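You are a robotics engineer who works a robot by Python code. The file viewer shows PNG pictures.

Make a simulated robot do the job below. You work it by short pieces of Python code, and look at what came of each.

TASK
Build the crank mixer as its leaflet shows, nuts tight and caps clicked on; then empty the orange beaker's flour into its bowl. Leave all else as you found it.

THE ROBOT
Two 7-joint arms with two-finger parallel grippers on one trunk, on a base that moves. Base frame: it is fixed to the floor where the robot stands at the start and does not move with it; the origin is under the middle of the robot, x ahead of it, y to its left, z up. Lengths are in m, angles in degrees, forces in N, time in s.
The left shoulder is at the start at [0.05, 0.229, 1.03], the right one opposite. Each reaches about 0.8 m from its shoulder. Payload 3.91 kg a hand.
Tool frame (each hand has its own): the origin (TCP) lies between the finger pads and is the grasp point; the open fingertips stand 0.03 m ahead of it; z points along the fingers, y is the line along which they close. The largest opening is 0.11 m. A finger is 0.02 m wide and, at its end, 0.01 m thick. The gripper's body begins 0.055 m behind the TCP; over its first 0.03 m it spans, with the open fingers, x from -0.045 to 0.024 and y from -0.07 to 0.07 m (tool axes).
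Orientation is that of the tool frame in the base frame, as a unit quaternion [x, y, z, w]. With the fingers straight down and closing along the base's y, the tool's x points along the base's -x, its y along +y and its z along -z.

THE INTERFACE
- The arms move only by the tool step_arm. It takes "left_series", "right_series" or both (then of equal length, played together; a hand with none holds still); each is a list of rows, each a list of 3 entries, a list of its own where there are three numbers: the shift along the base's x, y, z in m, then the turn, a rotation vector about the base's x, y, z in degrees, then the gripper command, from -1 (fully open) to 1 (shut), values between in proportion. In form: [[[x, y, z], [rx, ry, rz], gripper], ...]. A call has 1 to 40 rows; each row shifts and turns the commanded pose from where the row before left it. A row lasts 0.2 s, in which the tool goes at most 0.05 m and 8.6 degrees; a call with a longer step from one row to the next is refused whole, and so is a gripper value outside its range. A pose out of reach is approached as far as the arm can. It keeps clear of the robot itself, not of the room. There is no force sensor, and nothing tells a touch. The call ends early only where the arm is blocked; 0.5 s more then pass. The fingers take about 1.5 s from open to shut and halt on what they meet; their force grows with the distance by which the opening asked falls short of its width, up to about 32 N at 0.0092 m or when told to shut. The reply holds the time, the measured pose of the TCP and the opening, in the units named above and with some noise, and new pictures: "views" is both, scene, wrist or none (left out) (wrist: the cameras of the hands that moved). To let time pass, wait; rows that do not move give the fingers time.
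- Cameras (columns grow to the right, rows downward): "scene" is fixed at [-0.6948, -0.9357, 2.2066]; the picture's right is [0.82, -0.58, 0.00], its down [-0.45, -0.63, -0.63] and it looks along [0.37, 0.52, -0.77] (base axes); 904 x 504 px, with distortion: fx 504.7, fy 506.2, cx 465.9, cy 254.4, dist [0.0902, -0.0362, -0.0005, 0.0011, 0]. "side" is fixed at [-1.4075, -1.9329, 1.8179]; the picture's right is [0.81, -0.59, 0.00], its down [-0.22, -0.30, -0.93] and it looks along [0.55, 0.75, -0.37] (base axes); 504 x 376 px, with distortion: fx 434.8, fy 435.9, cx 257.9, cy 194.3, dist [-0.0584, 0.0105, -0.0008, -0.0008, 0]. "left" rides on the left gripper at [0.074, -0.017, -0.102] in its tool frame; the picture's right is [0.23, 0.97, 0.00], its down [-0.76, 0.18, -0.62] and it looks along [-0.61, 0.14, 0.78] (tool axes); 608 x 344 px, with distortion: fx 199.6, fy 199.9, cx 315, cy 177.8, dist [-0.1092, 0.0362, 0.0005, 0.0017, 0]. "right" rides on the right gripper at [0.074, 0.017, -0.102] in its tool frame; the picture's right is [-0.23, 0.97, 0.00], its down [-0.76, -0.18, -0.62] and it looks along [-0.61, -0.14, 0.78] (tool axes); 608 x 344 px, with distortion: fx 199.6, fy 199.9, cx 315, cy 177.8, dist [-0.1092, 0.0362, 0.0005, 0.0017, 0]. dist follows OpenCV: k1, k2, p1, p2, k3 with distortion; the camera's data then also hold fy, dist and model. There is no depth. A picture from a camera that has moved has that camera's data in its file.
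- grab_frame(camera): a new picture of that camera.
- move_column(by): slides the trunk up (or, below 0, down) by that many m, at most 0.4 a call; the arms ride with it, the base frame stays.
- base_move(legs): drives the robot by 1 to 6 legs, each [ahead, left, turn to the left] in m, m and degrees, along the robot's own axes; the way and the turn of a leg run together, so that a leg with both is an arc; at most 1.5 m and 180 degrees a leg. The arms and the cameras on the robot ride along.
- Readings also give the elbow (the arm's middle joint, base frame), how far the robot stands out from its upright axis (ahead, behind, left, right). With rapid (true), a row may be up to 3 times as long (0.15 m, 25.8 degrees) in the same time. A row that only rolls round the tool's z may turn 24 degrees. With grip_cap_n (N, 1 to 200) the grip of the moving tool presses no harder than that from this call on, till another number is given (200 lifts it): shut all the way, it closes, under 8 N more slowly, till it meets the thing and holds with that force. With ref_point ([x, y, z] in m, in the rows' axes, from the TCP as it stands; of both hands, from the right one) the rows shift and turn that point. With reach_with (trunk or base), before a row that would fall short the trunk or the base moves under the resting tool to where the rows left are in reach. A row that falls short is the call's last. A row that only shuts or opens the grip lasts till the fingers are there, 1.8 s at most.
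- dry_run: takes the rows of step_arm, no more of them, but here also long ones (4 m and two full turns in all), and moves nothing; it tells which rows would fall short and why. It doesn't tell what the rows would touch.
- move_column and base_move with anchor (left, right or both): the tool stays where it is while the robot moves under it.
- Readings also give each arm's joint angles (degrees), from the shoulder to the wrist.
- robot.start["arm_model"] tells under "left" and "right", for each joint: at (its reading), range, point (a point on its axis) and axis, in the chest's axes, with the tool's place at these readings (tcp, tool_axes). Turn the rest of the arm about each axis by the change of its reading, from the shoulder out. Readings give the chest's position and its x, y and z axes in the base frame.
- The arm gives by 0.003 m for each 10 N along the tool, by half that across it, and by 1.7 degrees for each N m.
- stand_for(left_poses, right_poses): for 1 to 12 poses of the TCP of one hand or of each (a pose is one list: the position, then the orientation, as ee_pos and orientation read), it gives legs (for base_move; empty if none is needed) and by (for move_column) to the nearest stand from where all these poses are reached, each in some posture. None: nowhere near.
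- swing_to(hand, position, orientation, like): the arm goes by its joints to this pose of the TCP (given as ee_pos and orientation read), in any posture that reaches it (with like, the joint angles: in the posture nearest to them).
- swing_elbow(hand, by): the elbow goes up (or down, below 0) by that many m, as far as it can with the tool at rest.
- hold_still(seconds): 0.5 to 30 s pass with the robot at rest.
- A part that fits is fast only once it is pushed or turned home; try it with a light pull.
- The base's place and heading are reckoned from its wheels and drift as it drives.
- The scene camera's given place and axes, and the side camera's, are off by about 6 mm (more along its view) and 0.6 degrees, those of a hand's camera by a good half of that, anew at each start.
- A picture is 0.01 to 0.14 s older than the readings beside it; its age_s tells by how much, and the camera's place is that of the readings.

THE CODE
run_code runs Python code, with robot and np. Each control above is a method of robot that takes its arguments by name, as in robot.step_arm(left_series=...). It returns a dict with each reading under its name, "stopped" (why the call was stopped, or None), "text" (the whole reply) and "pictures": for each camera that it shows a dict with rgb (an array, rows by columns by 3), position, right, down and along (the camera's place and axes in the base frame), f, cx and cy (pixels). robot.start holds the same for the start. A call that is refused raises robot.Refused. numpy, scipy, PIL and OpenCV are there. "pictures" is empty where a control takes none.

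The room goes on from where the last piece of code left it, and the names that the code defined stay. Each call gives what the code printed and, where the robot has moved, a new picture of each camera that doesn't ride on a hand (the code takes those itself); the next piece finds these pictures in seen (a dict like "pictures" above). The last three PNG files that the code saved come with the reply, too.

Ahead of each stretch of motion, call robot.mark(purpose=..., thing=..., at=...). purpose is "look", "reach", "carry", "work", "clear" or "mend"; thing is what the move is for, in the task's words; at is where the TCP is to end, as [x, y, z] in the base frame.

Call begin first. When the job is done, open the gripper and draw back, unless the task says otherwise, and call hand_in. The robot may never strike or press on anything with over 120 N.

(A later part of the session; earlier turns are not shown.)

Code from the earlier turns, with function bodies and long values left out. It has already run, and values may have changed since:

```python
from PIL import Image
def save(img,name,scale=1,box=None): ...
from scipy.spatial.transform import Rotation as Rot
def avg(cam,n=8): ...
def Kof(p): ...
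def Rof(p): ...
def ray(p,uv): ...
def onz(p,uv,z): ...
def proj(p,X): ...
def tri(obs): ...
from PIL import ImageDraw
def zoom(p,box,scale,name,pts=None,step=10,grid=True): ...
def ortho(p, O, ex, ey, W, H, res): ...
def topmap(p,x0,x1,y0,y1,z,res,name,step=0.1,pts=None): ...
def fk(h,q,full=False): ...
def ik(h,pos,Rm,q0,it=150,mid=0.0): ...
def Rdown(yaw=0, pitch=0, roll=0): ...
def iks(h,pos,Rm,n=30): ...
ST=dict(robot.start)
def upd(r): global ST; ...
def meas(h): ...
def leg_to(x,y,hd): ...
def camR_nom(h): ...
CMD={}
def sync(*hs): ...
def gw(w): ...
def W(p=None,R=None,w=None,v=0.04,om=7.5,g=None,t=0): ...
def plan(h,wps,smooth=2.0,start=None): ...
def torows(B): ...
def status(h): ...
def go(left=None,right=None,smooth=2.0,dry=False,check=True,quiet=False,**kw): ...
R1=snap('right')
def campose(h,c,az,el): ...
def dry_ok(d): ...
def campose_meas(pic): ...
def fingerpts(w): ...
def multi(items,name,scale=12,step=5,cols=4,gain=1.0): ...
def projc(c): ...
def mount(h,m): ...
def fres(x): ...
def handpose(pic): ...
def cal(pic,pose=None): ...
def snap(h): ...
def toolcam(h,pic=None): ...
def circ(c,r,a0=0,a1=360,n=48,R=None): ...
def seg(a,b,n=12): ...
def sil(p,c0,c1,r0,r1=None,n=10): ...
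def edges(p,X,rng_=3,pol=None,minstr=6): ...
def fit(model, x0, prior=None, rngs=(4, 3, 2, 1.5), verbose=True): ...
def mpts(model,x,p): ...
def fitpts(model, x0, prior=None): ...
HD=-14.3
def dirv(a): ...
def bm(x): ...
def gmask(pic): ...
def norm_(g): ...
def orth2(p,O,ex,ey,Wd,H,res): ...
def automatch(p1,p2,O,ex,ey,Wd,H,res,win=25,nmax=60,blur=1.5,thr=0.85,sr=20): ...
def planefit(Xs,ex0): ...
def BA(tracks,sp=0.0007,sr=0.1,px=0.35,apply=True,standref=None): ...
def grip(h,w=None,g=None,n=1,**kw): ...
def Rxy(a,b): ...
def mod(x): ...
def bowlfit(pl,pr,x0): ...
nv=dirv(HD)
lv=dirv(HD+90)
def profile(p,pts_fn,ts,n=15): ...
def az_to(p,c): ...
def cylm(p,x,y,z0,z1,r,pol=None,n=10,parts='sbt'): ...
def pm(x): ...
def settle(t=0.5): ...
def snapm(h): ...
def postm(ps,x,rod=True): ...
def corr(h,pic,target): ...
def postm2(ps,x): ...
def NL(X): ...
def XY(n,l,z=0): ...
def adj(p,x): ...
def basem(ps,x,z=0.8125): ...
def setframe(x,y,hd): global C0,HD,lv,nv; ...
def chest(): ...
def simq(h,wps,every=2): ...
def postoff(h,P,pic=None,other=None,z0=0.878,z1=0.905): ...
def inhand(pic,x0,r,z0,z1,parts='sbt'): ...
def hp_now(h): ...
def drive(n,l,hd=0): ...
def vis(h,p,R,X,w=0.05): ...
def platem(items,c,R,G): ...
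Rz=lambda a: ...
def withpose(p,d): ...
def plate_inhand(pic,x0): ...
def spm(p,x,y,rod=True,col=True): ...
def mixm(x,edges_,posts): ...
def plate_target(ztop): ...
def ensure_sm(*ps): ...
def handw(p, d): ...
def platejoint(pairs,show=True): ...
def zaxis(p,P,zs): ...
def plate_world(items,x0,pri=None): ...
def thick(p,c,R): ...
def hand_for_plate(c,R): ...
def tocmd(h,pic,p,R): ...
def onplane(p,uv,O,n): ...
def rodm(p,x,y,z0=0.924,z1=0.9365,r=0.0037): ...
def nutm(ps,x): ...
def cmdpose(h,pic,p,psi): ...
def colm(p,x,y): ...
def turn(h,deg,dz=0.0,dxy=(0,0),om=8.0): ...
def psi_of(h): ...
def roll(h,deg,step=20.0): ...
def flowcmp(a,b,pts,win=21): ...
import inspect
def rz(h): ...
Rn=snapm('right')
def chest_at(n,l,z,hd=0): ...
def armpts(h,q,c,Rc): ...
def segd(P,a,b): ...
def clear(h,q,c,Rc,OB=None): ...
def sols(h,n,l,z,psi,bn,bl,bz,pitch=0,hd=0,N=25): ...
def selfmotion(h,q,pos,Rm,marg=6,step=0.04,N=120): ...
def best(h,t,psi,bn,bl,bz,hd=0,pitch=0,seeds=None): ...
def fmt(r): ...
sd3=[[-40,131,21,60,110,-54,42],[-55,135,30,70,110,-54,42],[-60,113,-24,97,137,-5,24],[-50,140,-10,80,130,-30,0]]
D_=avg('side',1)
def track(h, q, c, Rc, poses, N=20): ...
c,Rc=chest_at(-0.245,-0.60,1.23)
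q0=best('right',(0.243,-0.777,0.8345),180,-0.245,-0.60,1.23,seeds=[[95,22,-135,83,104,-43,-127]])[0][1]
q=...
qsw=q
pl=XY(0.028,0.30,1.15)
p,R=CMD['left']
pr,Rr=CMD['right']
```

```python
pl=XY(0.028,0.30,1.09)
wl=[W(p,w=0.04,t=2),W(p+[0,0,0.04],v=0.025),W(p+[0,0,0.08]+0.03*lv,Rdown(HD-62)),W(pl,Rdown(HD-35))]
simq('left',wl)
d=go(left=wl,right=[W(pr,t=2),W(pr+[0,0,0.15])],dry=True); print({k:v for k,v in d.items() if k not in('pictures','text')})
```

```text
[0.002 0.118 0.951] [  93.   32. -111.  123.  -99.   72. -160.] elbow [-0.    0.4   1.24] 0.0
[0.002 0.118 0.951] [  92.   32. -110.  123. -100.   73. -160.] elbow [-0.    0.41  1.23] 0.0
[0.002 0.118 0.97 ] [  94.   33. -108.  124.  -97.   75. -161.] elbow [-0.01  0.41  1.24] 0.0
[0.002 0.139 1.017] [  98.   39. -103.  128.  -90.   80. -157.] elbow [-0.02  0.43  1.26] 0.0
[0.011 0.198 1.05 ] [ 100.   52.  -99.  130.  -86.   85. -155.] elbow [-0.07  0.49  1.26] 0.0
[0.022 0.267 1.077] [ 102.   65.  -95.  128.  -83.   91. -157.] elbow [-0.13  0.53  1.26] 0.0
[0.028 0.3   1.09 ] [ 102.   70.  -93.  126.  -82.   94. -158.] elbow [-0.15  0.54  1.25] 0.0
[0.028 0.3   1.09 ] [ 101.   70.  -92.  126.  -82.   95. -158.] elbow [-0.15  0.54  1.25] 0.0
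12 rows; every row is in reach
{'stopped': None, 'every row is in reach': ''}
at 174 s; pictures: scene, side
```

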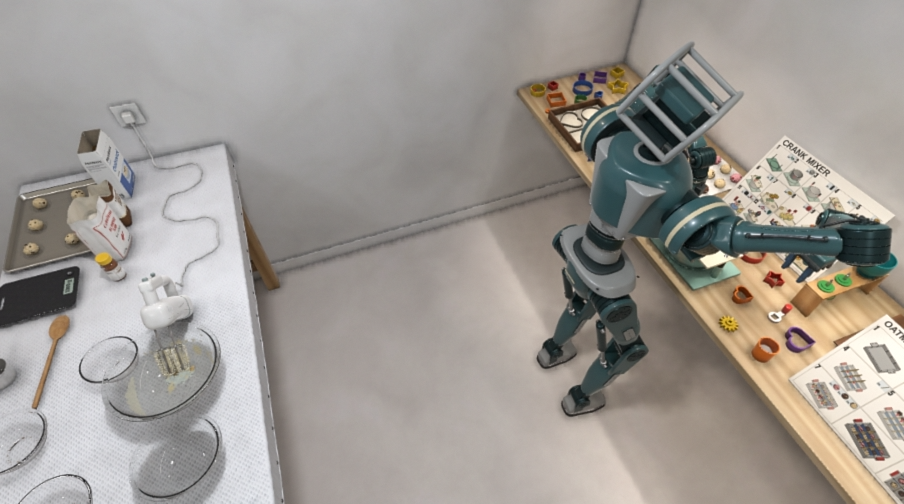

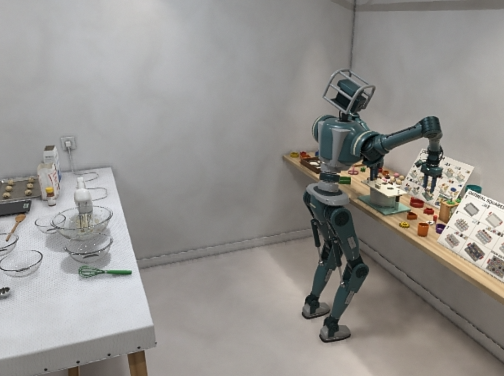

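```python
robot.mark(purpose='clear',thing='first brass nut',at=pl.tolist())
go(left=wl,right=[W(pr,t=2),W(pr+[0,0,0.15])])
La=snapm('left'); save(La['rgb'],'a.png',2)
Ra=snapm('right'); save(Ra['rgb'],'b.png',2)
```

```text
left at [ 0.7107 -0.1583  1.0922] meas-cmd mm [-2.8 -0.8  2.2] rot [0.  0.1 0.4] w 0.0391 q [ 115.   69. -107.  126.  -79.   90. -158.] t 176.3
right at [ 0.6079 -0.7273  1.168 ] meas-cmd mm [ 1.1 -4.2 -2. ] rot [-0.  -0.1  0.2] w 0.0445 q [-22. 131.  27. 111. 125. -76.  34.] t 176.3
snap 88 left pose-cmd mm [-2.4 -1.   2.3] [0.16 0.22 0.35]
snap 89 right pose-cmd mm [ 1.2 -3.9 -2.4] [-0.01 -0.13  0.15]
at 176 s; pictures: scene, side, a.png, b.png
```

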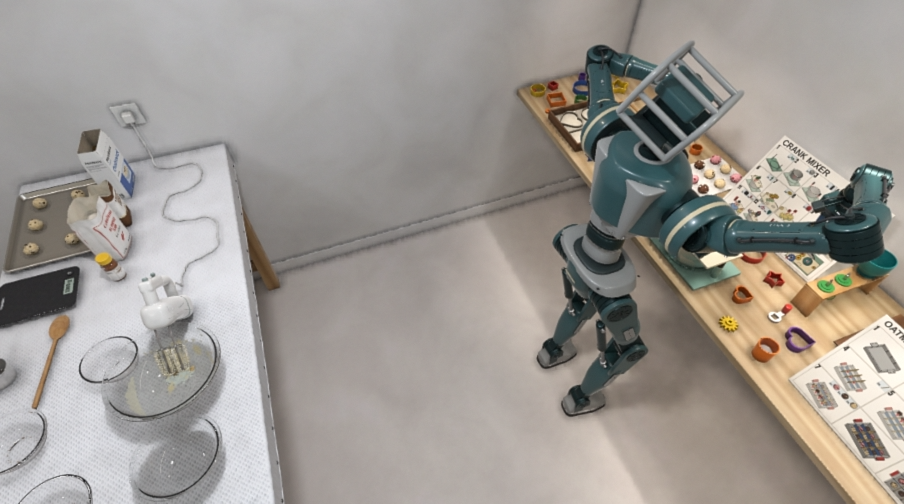

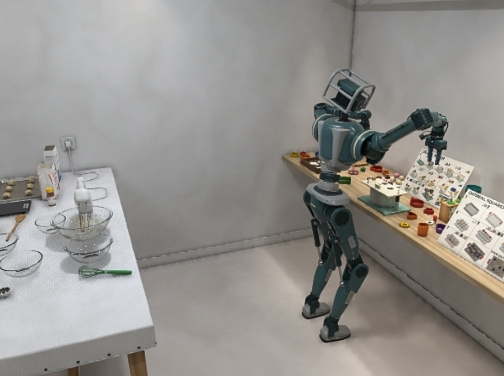

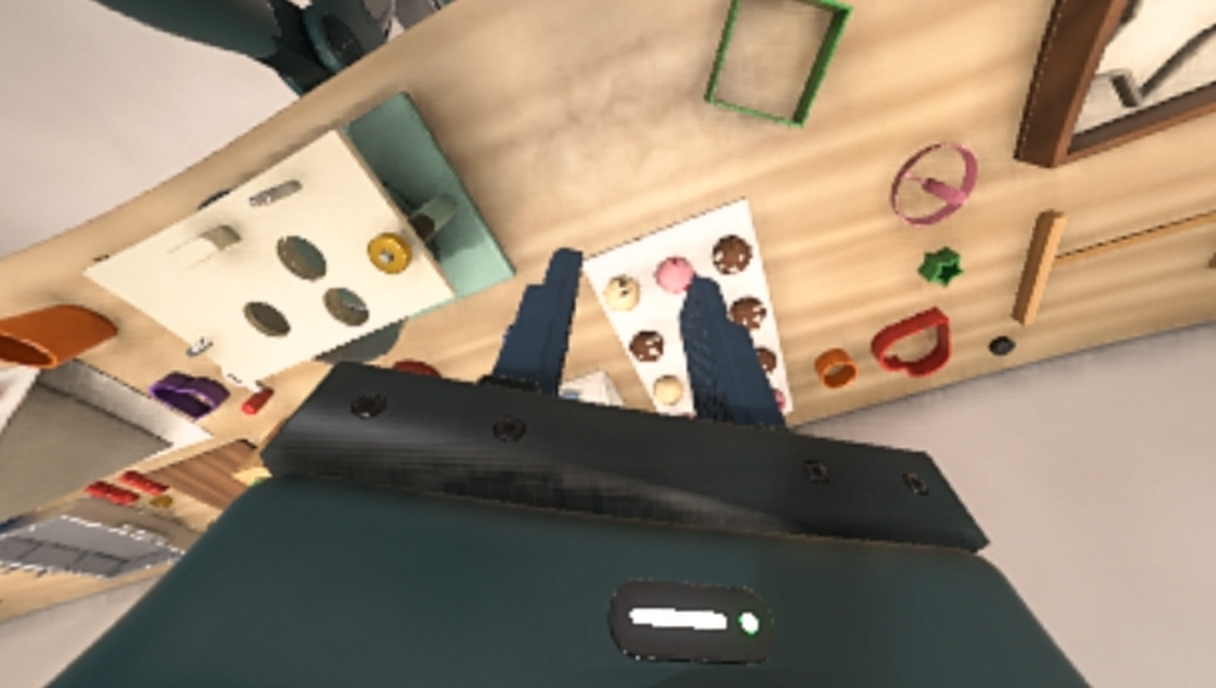

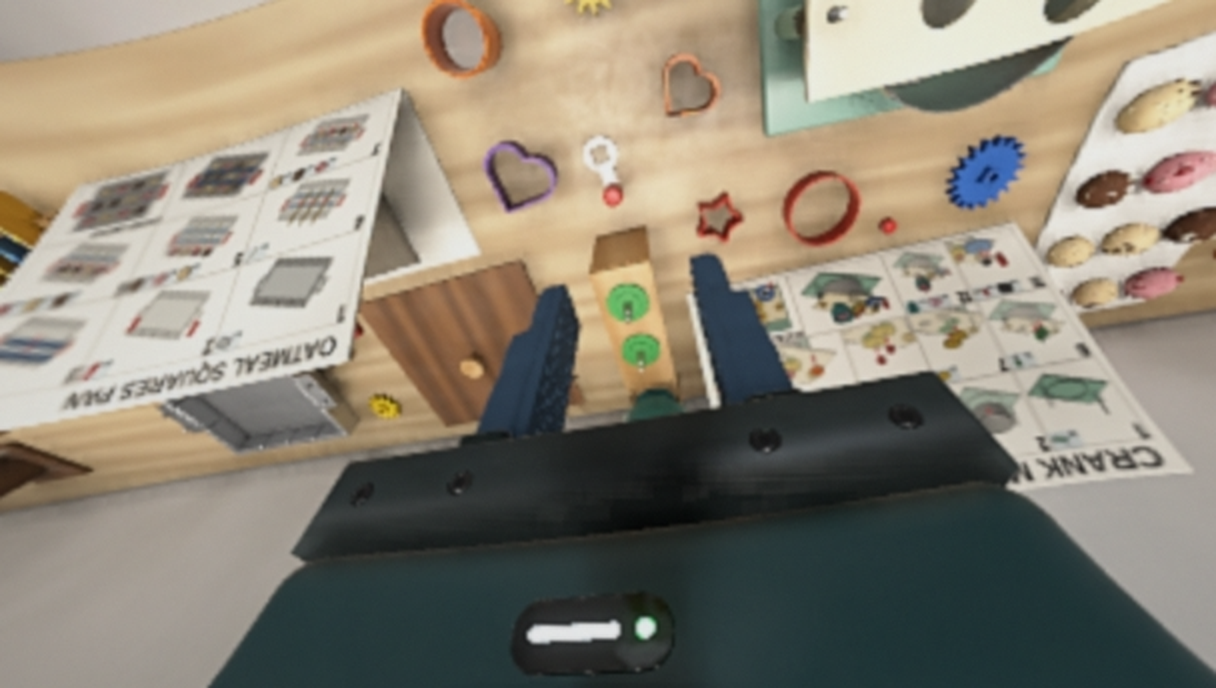

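```python
c,Rc=chest(); qa=np.array(ST['right_joint angles'])
pt=XY(0.156,-0.147,1.17); Rt=Rdown(HD+180)
qb,e1,e2=ik('right',Rc.T@(pt-c),Rc.T@Rt,qsw,19); print(qb.round(),e1,e2)
for s in np.linspace(0,1,9):
    P,tcp,R=armpts('right',qa+(qb-qa)*s,c,Rc); print(NL(tcp).round(2),R[:,2].round(2),'elbow',NL(P[3]).round(2))
```

```text
[ 131.   29. -127.   90.  126.  -79. -136.] 6.546139416680338e-16 1.3270437192286887e-13
[ 0.06 -0.28  1.17] [ 0. -0. -1.] elbow [-0.19 -0.43  1.42]
[ 0.05 -0.36  1.18] [ 0.14  0.13 -0.98] elbow [-0.26 -0.47  1.38]
[ 0.04 -0.39  1.15] [ 0.25  0.31 -0.92] elbow [-0.29 -0.5   1.31]
[ 0.05 -0.37  1.11] [ 0.3   0.5  -0.81] elbow [-0.28 -0.51  1.25]
[ 0.08 -0.3   1.09] [ 0.25  0.65 -0.72] elbow [-0.22 -0.5   1.2 ]
[ 0.11 -0.22  1.1 ] [ 0.12  0.69 -0.71] elbow [-0.15 -0.48  1.2 ]
[ 0.12 -0.16  1.11] [-0.01  0.6  -0.8 ] elbow [-0.09 -0.44  1.24]
[ 0.14 -0.13  1.13] [-0.06  0.36 -0.93] elbow [-0.06 -0.4   1.32]
[ 0.16 -0.15  1.17] [ 0.  0. -1.] elbow [-0.07 -0.34  1.41]
at 176 s; pictures: none, as the robot has not moved
```

```python
robot.mark(purpose='reach',thing='second brass nut',at=XY(0.243,-0.777,0.8345).tolist())
r=upd(robot.swing_to(hand='right',position=pt.tolist(),orientation=Rot.from_matrix(Rt).as_quat().tolist(),like=qb.tolist()))
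CMD['right']=(pt,Rt); status('right'); print(NL(np.array(ST['right_elbow'])))
Rb=snapm('right'); save(Rb['rgb'],'a.png',2)
```

```text
right at [ 0.7311 -0.6221  1.1701] meas-cmd mm [1.  0.1 0.1] rot [ 0.1 -0.   0.1] w 0.0445 q [ 127.   32. -121.   89.  121.  -83. -134.] t 181.6
[-0.0621 -0.3516  1.387 ]
snap 90 right pose-cmd mm [ 1.3  0.3 -0.7] [ 0.04 -0.12  0.13]
at 182 s; pictures: scene, side, a.png
```

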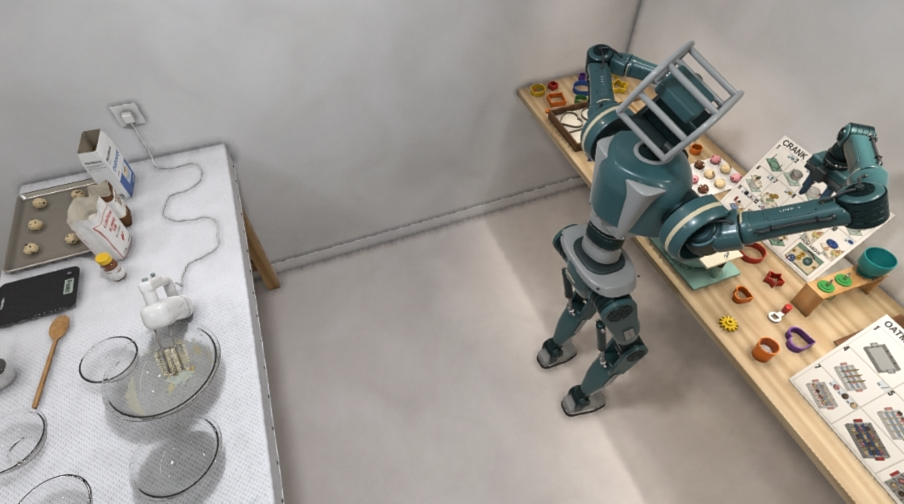

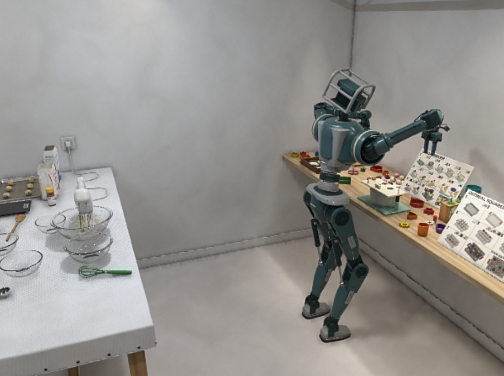

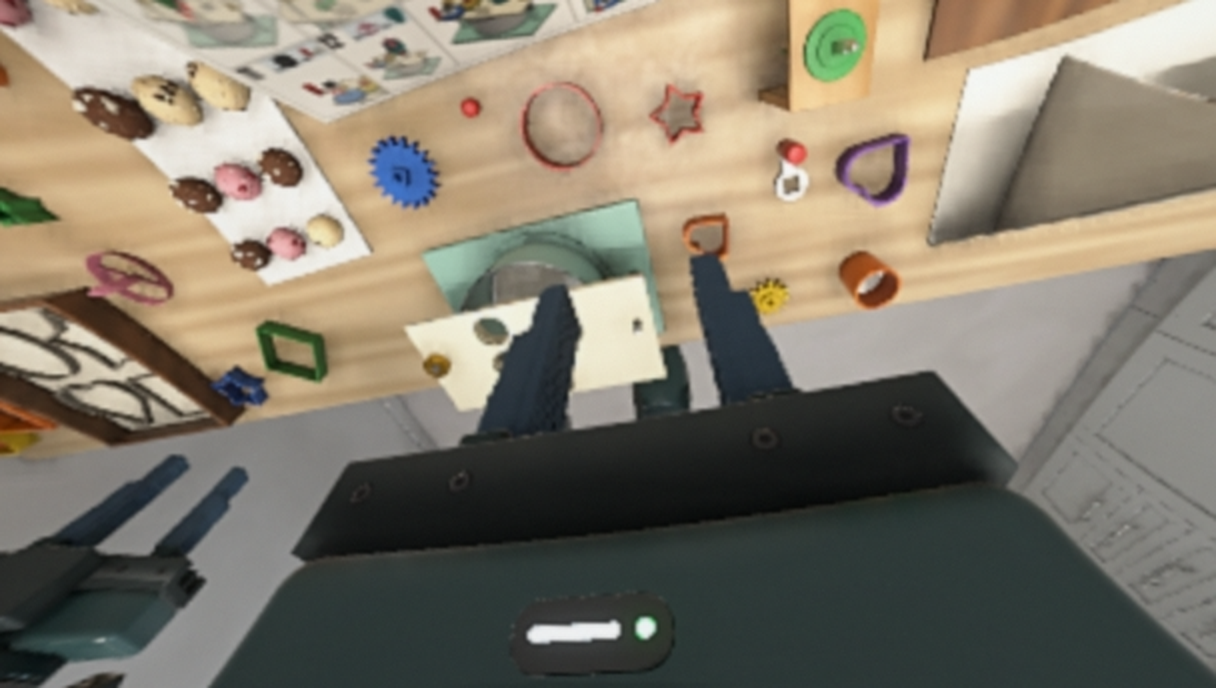

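```python
drive(-0.245,-0.60)
Rc1=snapm('right'); save(Rc1['rgb'],'a.png',2)
Lc1=snapm('left'); save(Lc1['rgb'],'b.png',2)
print(NL(meas('right')[0]),NL(meas('left')[0]))
```

```text
STOPPED: stopped in leg 1: the robot was blocked (the scanner: something stands in the base's way); the commanded pose is now the measured one
base [0.234, -0.9238, -13.7] [-0.2529 -0.5592  0.    ] t 191.4
left at [ 0.6407 -0.7405  1.0924] meas-cmd mm [-1.1 -1.1  2.4] rot [0.3 0.1 0.3] w 0.0391 q [ 116.   69. -108.  126.  -79.   90. -158.] t 191.4
right at [ 0.665  -1.2038  1.1693] meas-cmd mm [ 0.4  0.  -0.7] rot [-0.1  0.   0.1] w 0.0445 q [ 127.   32. -121.   90.  121.  -83. -134.] t 191.4
snap 91 right pose-cmd mm [ 0.6  0.  -0.9] [-0.09 -0.11  0.07]
snap 92 left pose-cmd mm [-1.3 -0.9  2.6] [0.32 0.13 0.31]
[ 0.2329 -0.7272  1.1693] [ 0.0977 -0.2833  1.0924]
at 191 s; pictures: scene, side, a.png, b.png
```

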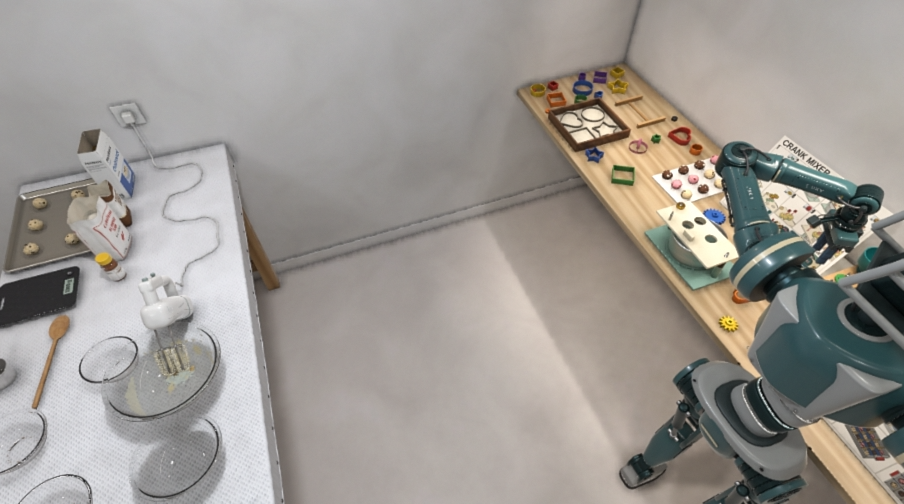

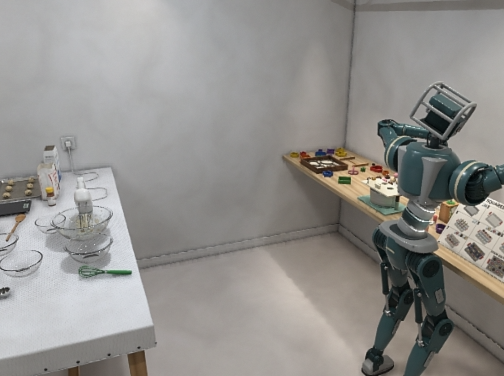

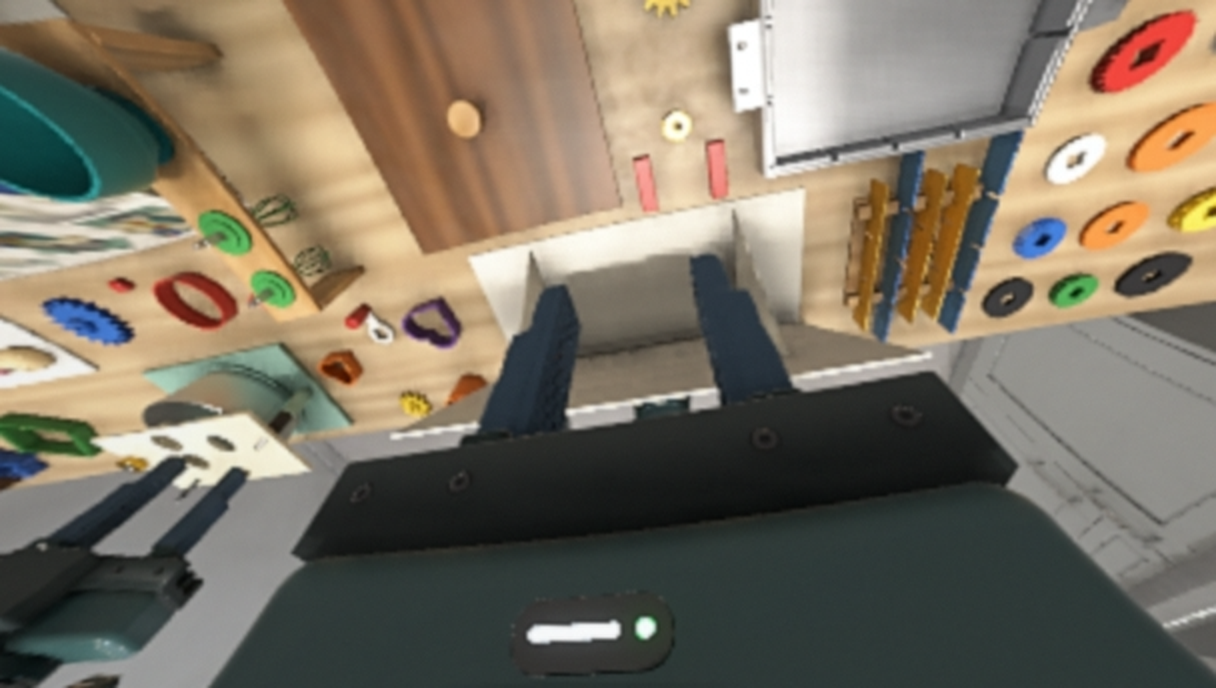

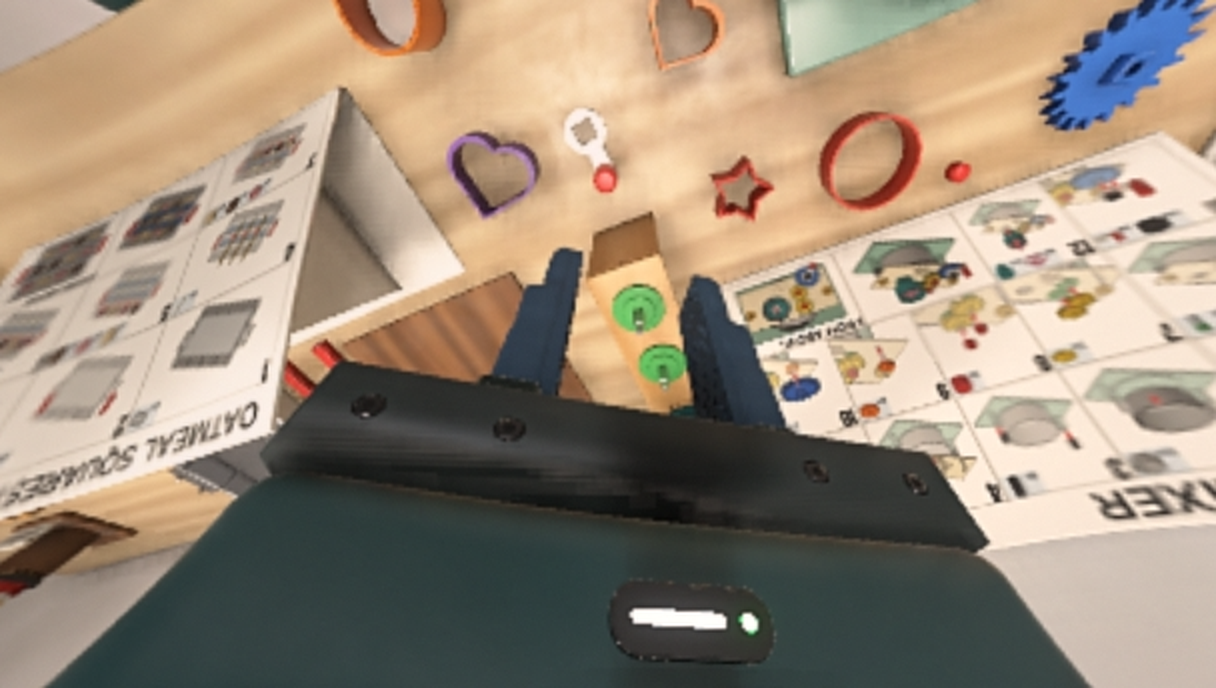

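```python
print(ST['stands out'],ST['text'][:600])
sync('left','right')
for u in[(478,170),(480,190),(520,165),(600,160),(600,300),(510,240)]:
    X=onz(Rc1,u,0.0); print(u,NL(X).round(2))
for u in[(510,235),(545,190),(575,150),(600,120)]:
    X=onz(Rb,u,0.0); print('Rb',u,NL(X).round(2))
print('nut',NL(onz(Rc1,(338.5,63),0.813)),'gear',NL(onz(Rc1,(333,0),0.81)))
def tmap(p,n0,n1,l0,l1,z,res,name,step=0.05,gain=1,pts=None):
    img=ortho(p,XY(n1,l1,z),-lv,-nv,l1-l0,n1-n0,res)
    if gain!=1: img=np.clip(255*(img/255.)**(1/gain),0,255).astype(np.uint8)
    im=Image.fromarray(img); d=ImageDraw.Draw(im)
    for x in np.arange(np.ceil(n0/step)*step,n1,step):
        d.line([0,(n1-x)/res,10,(n1-x)/res],fill=(255,0,255)); d.text((12,(n1-x)/res-5),'%.3f'%x,fill=(255,0,255))
        for y in np.arange(np.ceil(l0/step)*step,l1,step):
            d.point([((l1-y)/res+i,(n1-x)/res+j) for i,j in [(0,0),(1,0),(-1,0),(0,1),(0,-1)]],fill=(255,0,255))
    for y in np.arange(np.ceil(l0/step)*step,l1,step):
        d.line([(l1-y)/res,0,(l1-y)/res,10],fill=(255,0,255)); d.text(((l1-y)/res+2,10),'%.3f'%y,fill=(255,0,255))
    if pts is not None:
        for q in pts:
            q=NL(q); X=(l1-q[1])/res;Y=(n1-q[0])/res; d.ellipse([X-1.5,Y-1.5,X+1.5,Y+1.5],fill=(0,255,255))
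    im.save(name)
tmap(Rc1,0.08,0.42,-0.95,-0.6,0.808,0.0004,'a.png')
save(Rc1['rgb'],'b.png',4,box=(400,120,608,344))
```

```text
[0.59, 0.295, 0.576, 0.452] t: 191.4
left_ee_pos: [0.6407, -0.7405, 1.0924]
left_orientation: [0.406, 0.914, 0.002, -0.002]
left_grip_width: 0.0391
left_joint angles: [115.8, 68.6, -108.4, 126.0, -79.1, 89.6, -158.3]
left_elbow: [0.5162, -0.4673, 1.2844]
right_ee_pos: [0.665, -1.2038, 1.1693]
right_orientation: [0.993, -0.114, 0.0, 0.001]
right_grip_width: 0.0445
right_joint angles: [127.3, 31.9, -120.7, 89.5, 121.3, -82.6, -133.7]
right_elbow: [0.4078, -1.3526, 1.3903]
trunk travel left (down, up): [-0.451, 0.052]
robot x, y, heading: [0.234, -0.9238, -13.7]
stands out: [0.59, 0.295, 0.576, 0.452]
chest position: [0.231
(478, 170) [-0.9  -1.88  0.  ]
(480, 190) [-1.15 -1.97  0.  ]
(520, 165) [-0.92 -2.23  0.  ]
(600, 160) [-0.99 -2.8   0.  ]
(600, 300) [-4.34 -4.71  0.  ]
(510, 240) [-2.12 -2.62  0.  ]
Rb (510, 235) [-2.1  -1.96  0.  ]
Rb (545, 190) [-1.38 -1.99  0.  ]
Rb (575, 150) [-0.94 -1.97  0.  ]
Rb (600, 120) [-0.7  -1.96  0.  ]
nut [ 0.2342 -0.7769  0.813 ] gear [ 0.3398 -0.7833  0.81  ]
at 191 s; pictures: a.png, b.png
```

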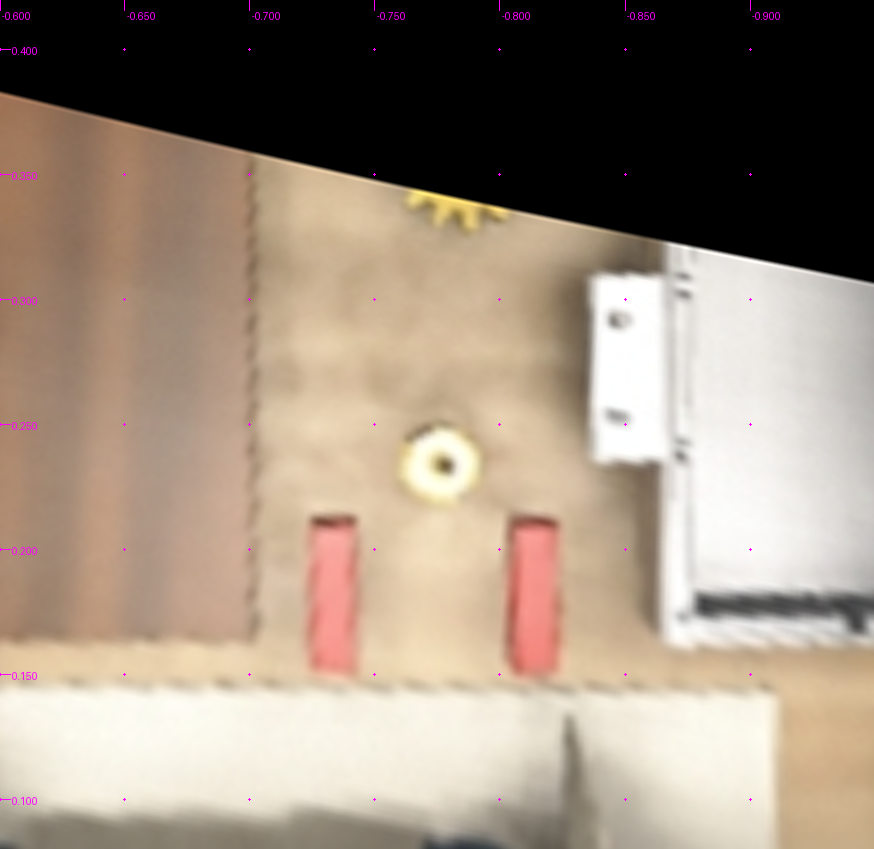

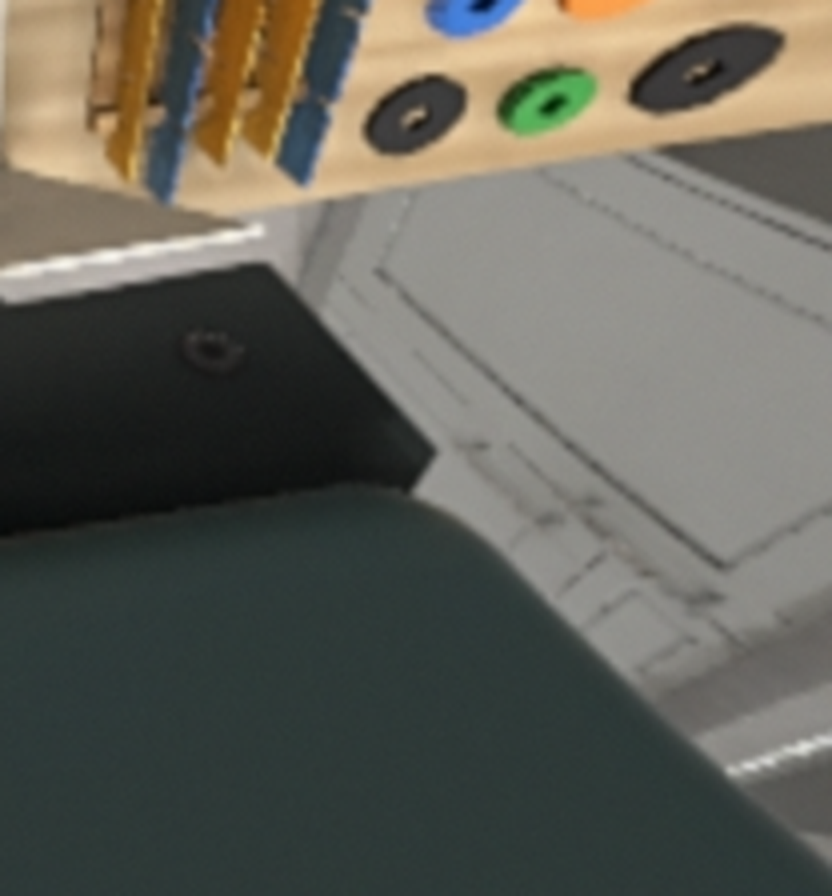

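```python
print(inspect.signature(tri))
multi([(Rc1,(180,200,220,235)),(Lc1,(120,195,160,230)),(Rc1,(445,165,485,195)),(Ra,(155,160,195,195))],'a.png',scale=10,cols=2)
c,Rc=chest(); q=np.array(ST['right_joint angles'])
for qq in track('right',q,c,Rc,[(XY(0.234,-0.777,z),Rdown(HD+180)) for z in(1.1,1.0,0.9,0.8345)]): print(qq.round(),clear('right',qq,c,Rc).round(3),NL(armpts('right',qq,c,Rc)[0][3]).round(2))
```

```text
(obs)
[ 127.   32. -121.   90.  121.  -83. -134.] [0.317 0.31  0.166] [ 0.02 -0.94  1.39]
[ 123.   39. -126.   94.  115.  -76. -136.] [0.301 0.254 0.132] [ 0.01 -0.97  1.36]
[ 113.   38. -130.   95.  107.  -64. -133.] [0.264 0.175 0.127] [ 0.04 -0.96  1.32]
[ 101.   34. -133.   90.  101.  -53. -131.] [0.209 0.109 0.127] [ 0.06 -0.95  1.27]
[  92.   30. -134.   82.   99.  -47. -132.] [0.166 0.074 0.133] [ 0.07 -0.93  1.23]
at 191 s; pictures: a.png
```

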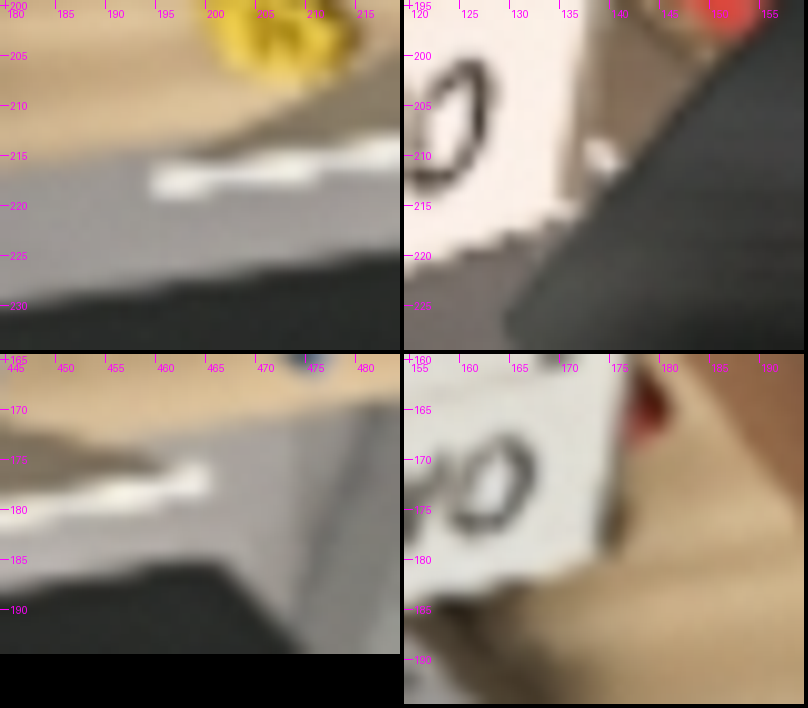

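```python
X=tri([(Rc1,(194.5,218)),(Lc1,(136,215.7))]); print(X)
X=X[0] if isinstance(X,tuple) else X
print(NL(X), NL(onz(Rc1,(465,176.8),X[2])), NL(onz(Rc1,(465,176.8),1.063)))
X2=tri([(Rc1,(194.5,218)),(Ra,(175,180.3))]); X2=X2[0] if isinstance(X2,tuple) else X2; print(NL(X2))
qq=track('right',q,c,Rc,[(XY(0.234,-0.777,0.8345),Rdown(HD+180))])[-1]
pos=Rc.T@(XY(0.234,-0.777,0.8345)-c); Rm=Rc.T@Rdown(HD+180)
for a in sorted(selfmotion('right',qq,pos,Rm,marg=1,N=10),key=lambda a:a[2])[:12]: print(a.round(),clear('right',a,c,Rc).round(3),NL(armpts('right',a,c,Rc)[0][3]).round(3))
save(seen['scene']['rgb'],'a.png',5,box=(715,130,904,290))
```

```text
(array([ 0.5975, -0.9466,  1.0642]), [array([-0.3, -0.3]), array([-0.8, -0.1])])
[ 0.1054 -0.4938  1.0642] [ 0.1019 -0.9117  1.0642] [ 0.1007 -0.9127  1.063 ]
[ 0.1066 -0.4929  1.0641]
[  97.   25. -146.   82.  110.  -40. -135.] [0.189 0.084 0.133] [ 0.081 -0.904  1.25 ]
[  97.   25. -144.   82.  109.  -41. -134.] [0.186 0.083 0.133] [ 0.08  -0.908  1.247]
[  96.   26. -143.   82.  107.  -42. -134.] [0.184 0.082 0.133] [ 0.079 -0.911  1.245]
[  96.   27. -142.   82.  106.  -43. -133.] [0.181 0.081 0.133] [ 0.078 -0.914  1.242]
[  95.   27. -140.   82.  105.  -43. -133.] [0.179 0.08  0.133] [ 0.076 -0.917  1.239]
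[  94.   28. -139.   82.  103.  -44. -133.] [0.176 0.078 0.133] [ 0.075 -0.92   1.236]
[  94.   29. -138.   82.  102.  -45. -132.] [0.173 0.077 0.133] [ 0.074 -0.923  1.233]
[  93.   29. -136.   82.  101.  -46. -132.] [0.17  0.076 0.133] [ 0.072 -0.926  1.23 ]
[  92.   30. -135.   82.  100.  -47. -132.] [0.167 0.075 0.133] [ 0.071 -0.929  1.226]
[  91.   31. -133.   82.   99.  -48. -132.] [0.164 0.073 0.133] [ 0.069 -0.931  1.223]
[  91.   31. -132.   82.   97.  -49. -132.] [0.162 0.072 0.133] [ 0.068 -0.934  1.22 ]
[  90.   32. -130.   82.   96.  -50. -131.] [0.159 0.07  0.133] [ 0.066 -0.937  1.216]
at 191 s; pictures: a.png
```

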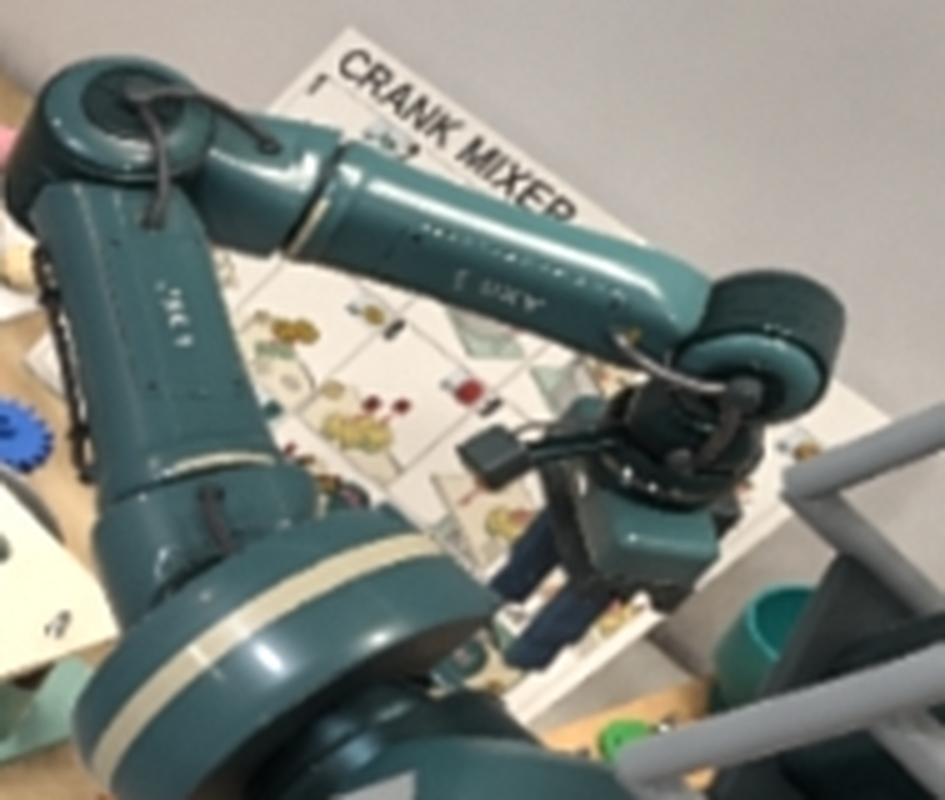

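```python
LEAF=np.array([XY(-0.04+s*0.146,l,0.802+s*0.262) for s in np.linspace(0.3,1,12) for l in np.linspace(-0.493,-0.915,45)])
def clr(h):
    c,Rc=chest(); return clear(h,np.array(ST[h+'_joint angles']),c,Rc).round(3),NL(np.array(ST[h+'_elbow'])).round(3)
robot.mark(purpose='reach',thing='second brass nut',at=XY(0.234,-0.777,0.8345).tolist())
go(right=[W(XY(0.236,-0.777,1.08),Rdown(HD+180)),W(XY(0.235,-0.777,0.95),v=0.035),W(XY(0.235,-0.777,0.90),v=0.02)])
print(clr('right'))
Rc2=snapm('right'); save(Rc2['rgb'],'a.png',2)
Lc2=snapm('left'); save(Lc2['rgb'],'b.png',2)
```

```text
right at [ 0.6546 -1.255   0.9004] meas-cmd mm [-0.5 -2.3  0.4] rot [ 0.1 -0.1 -0.1] w 0.0445 q [  94.   38. -122.   89.   94.  -60. -130.] t 193.9
(array([0.189, 0.101, 0.129]), array([ 0.051, -0.964,  1.237]))
snap 93 right pose-cmd mm [-0.1 -1.7 -0.1] [ 0.03 -0.1  -0.15]
snap 94 left pose-cmd mm [-0.2  0.2 -0. ] [0.02 0.03 0.04]
at 194 s; pictures: scene, side, a.png, b.png
```

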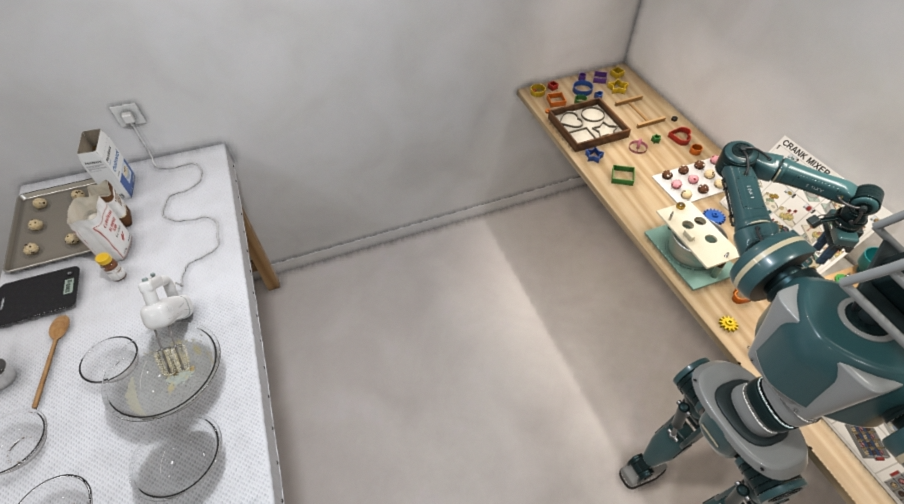

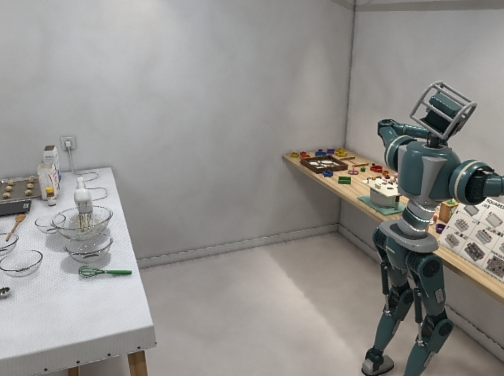

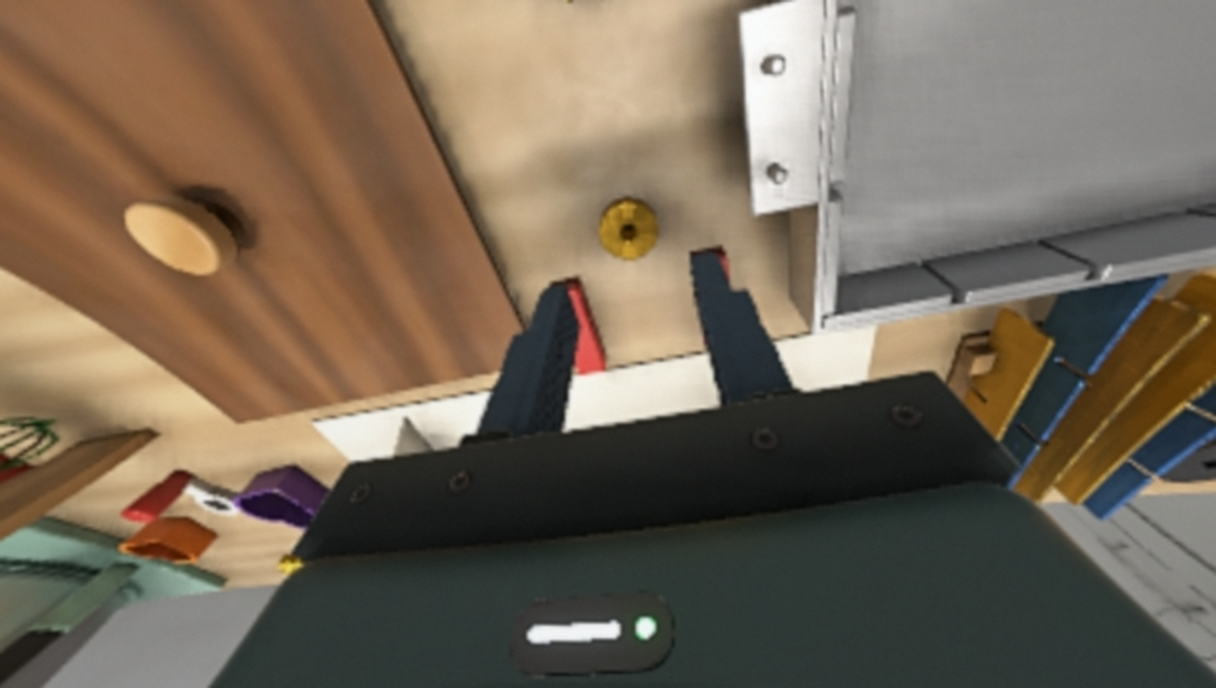

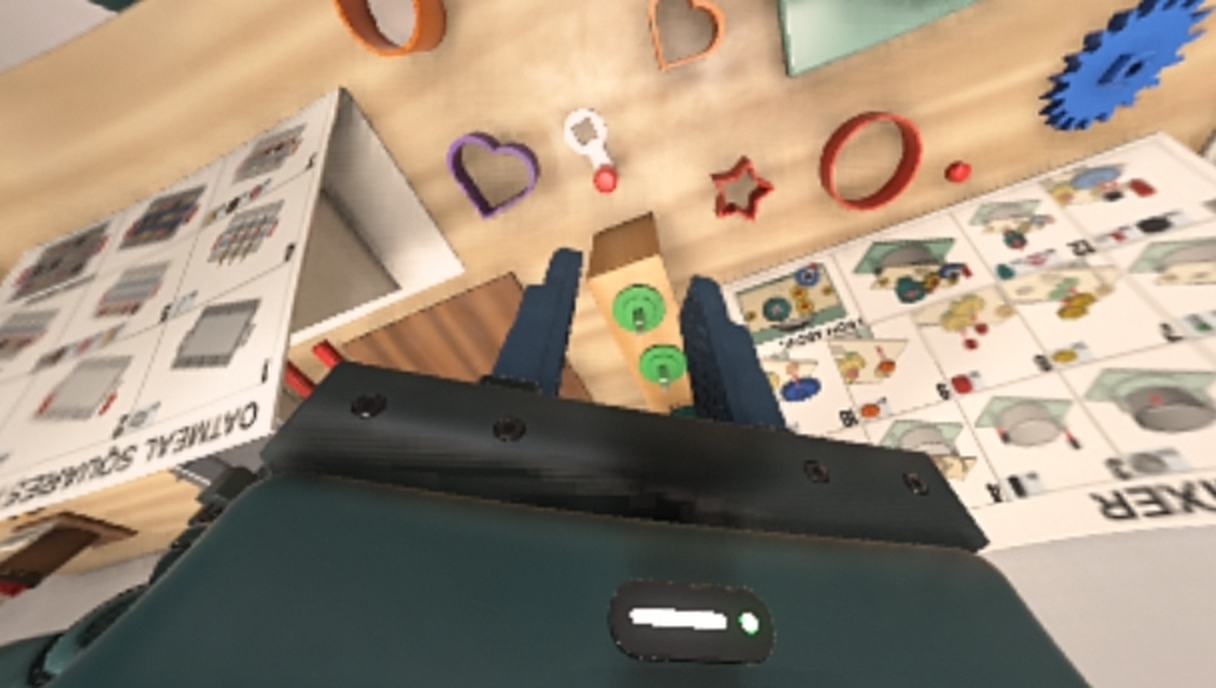

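```python
X0=onz(Rc2,(314.5,116),0.8135)
x=fit(lambda x:nutm([Rc2,Rc1],[x[0],x[1],x[2],x[2]+0.0115,x[3]]),[X0[0],X0[1],0.802,0.0138],[.003,.003,.002,.0005],(3,2,1.5)); print(NL(x[:3]))
m=lambda x:nutm([Rc2],[x[0],x[1],0.802,0.8135,x[2]])
x2=fit(m,[X0[0],X0[1],0.0138],[.003,.003,.0005],(3,2,1.5)); print(NL(np.r_[x2[:2],0]))
zoom(Rc2,(290,90,340,140),14,'a.png',mpts(m,x2,Rc2))
c,Rc=chest(); q=np.array(ST['right_joint angles'])
pos,Rm=fk('right',q)
for a in sorted(selfmotion('right',q,pos,Rm,marg=1,N=16),key=lambda a:a[2])[:18:3]:
    b=track('right',a,c,Rc,[(XY(0.234,-0.777,0.8345),Rdown(HD+180))])[-1]
    print(a.round(),NL(armpts('right',a,c,Rc)[0][3]).round(3),'->',b.round(),clear('right',b,c,Rc).round(3))
```

```text
fit [ 0.6546 -1.2525  0.8002  0.0132] sd mm [0.33 0.2  0.98 0.11] n 56 med px 0.19
[ 0.2345 -0.777   0.8002]
fit [ 0.6568 -1.2535  0.0144] sd mm [0.14 0.16 0.1 ] n 28 med px 0.14
[ 0.2369 -0.7774  0.    ]
[ 106.   28. -145.   89.  112.  -45. -135.] [ 0.067 -0.92   1.295] -> [  97.   24. -145.   82.  110.  -40. -135.] [0.188 0.084 0.134]
[ 105.   30. -141.   89.  108.  -48. -133.] [ 0.064 -0.93   1.286] -> [  95.   27. -142.   82.  106.  -43. -134.] [0.18  0.081 0.134]
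[ 102.   32. -137.   89.  104.  -51. -132.] [ 0.061 -0.939  1.275] -> [  93.   29. -138.   82.  102.  -45. -133.] [0.172 0.077 0.134]
[ 100.   34. -133.   89.  101.  -54. -132.] [ 0.058 -0.948  1.264] -> [  91.   30. -134.   82.   99.  -48. -132.] [0.165 0.074 0.134]
[  97.   36. -128.   89.   98.  -56. -131.] [ 0.054 -0.955  1.253] -> [  89.   32. -129.   82.   95.  -50. -132.] [0.157 0.069 0.134]
[  95.   37. -124.   89.   95.  -59. -131.] [ 0.051 -0.962  1.242] -> [  87.   34. -125.   82.   92.  -53. -131.] [0.15  0.065 0.134]
at 194 s; pictures: a.png
```

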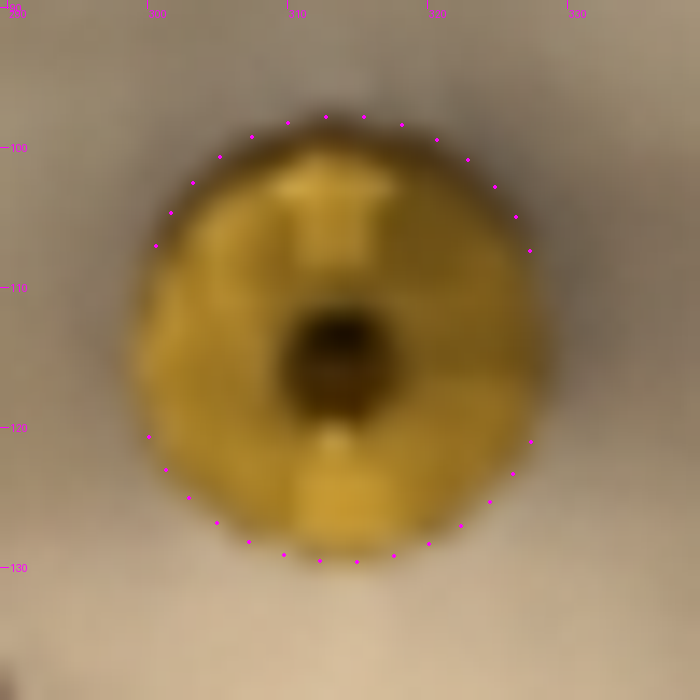

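```python
upd(robot.swing_elbow(hand='right',by=0.04)); status('right'); print(clr('right'))
pn=XY(0.2365,-0.7773,0.8345); pc,Rcmd=cmdpose('right',Rc2,pn,180)
go(right=[W(pc+[0,0,0.015],Rcmd,w=0.042,v=0.02),W(pc,v=0.006)],smooth=1.5)
print(clr('right'))
Rc3=snapm('right'); save(Rc3['rgb'],'a.png',2)
X0=XY(0.2365,-0.7773)
m=lambda x:nutm([Rc3],[x[0],x[1],x[2],x[2]+0.0115,0.0141])
x2=fit(m,[X0[0],X0[1],0.802],[.003,.003,.002],(3,2,1.5)); print(NL(x2),NL(handpose(Rc3)[0]))
zoom(Rc3,(270,110,370,180),10,'b.png',mpts(m,x2,Rc3))
```

```text
right at [ 0.6546 -1.2547  0.9009] meas-cmd mm [-0.5 -2.   0.9] rot [ 0.2 -0.1 -0.1] w 0.0445 q [ 104.   31. -138.   89.  106.  -50. -133.] t 195.0
(array([0.222, 0.114, 0.129]), array([ 0.063, -0.935,  1.28 ]))
right at [ 0.6561 -1.2526  0.8363] meas-cmd mm [-0.4 -1.   1.7] rot [ 0.1 -0.2 -0.2] w 0.0425 q [  85.   34. -123.   81.   91.  -54. -132.] t 196.8
(array([0.148, 0.064, 0.135]), array([ 0.057, -0.947,  1.201]))
snap 95 right pose-cmd mm [ 0.2 -0.8  0.7] [ 0.09 -0.24 -0.26]
fit [ 0.6567 -1.2526  0.8021] sd mm [0.34 0.21 0.63] n 28 med px 0.17
[ 0.2365 -0.7766  0.8021] [ 0.2366 -0.7763  0.8353]
at 197 s; pictures: scene, side, a.png, b.png
```

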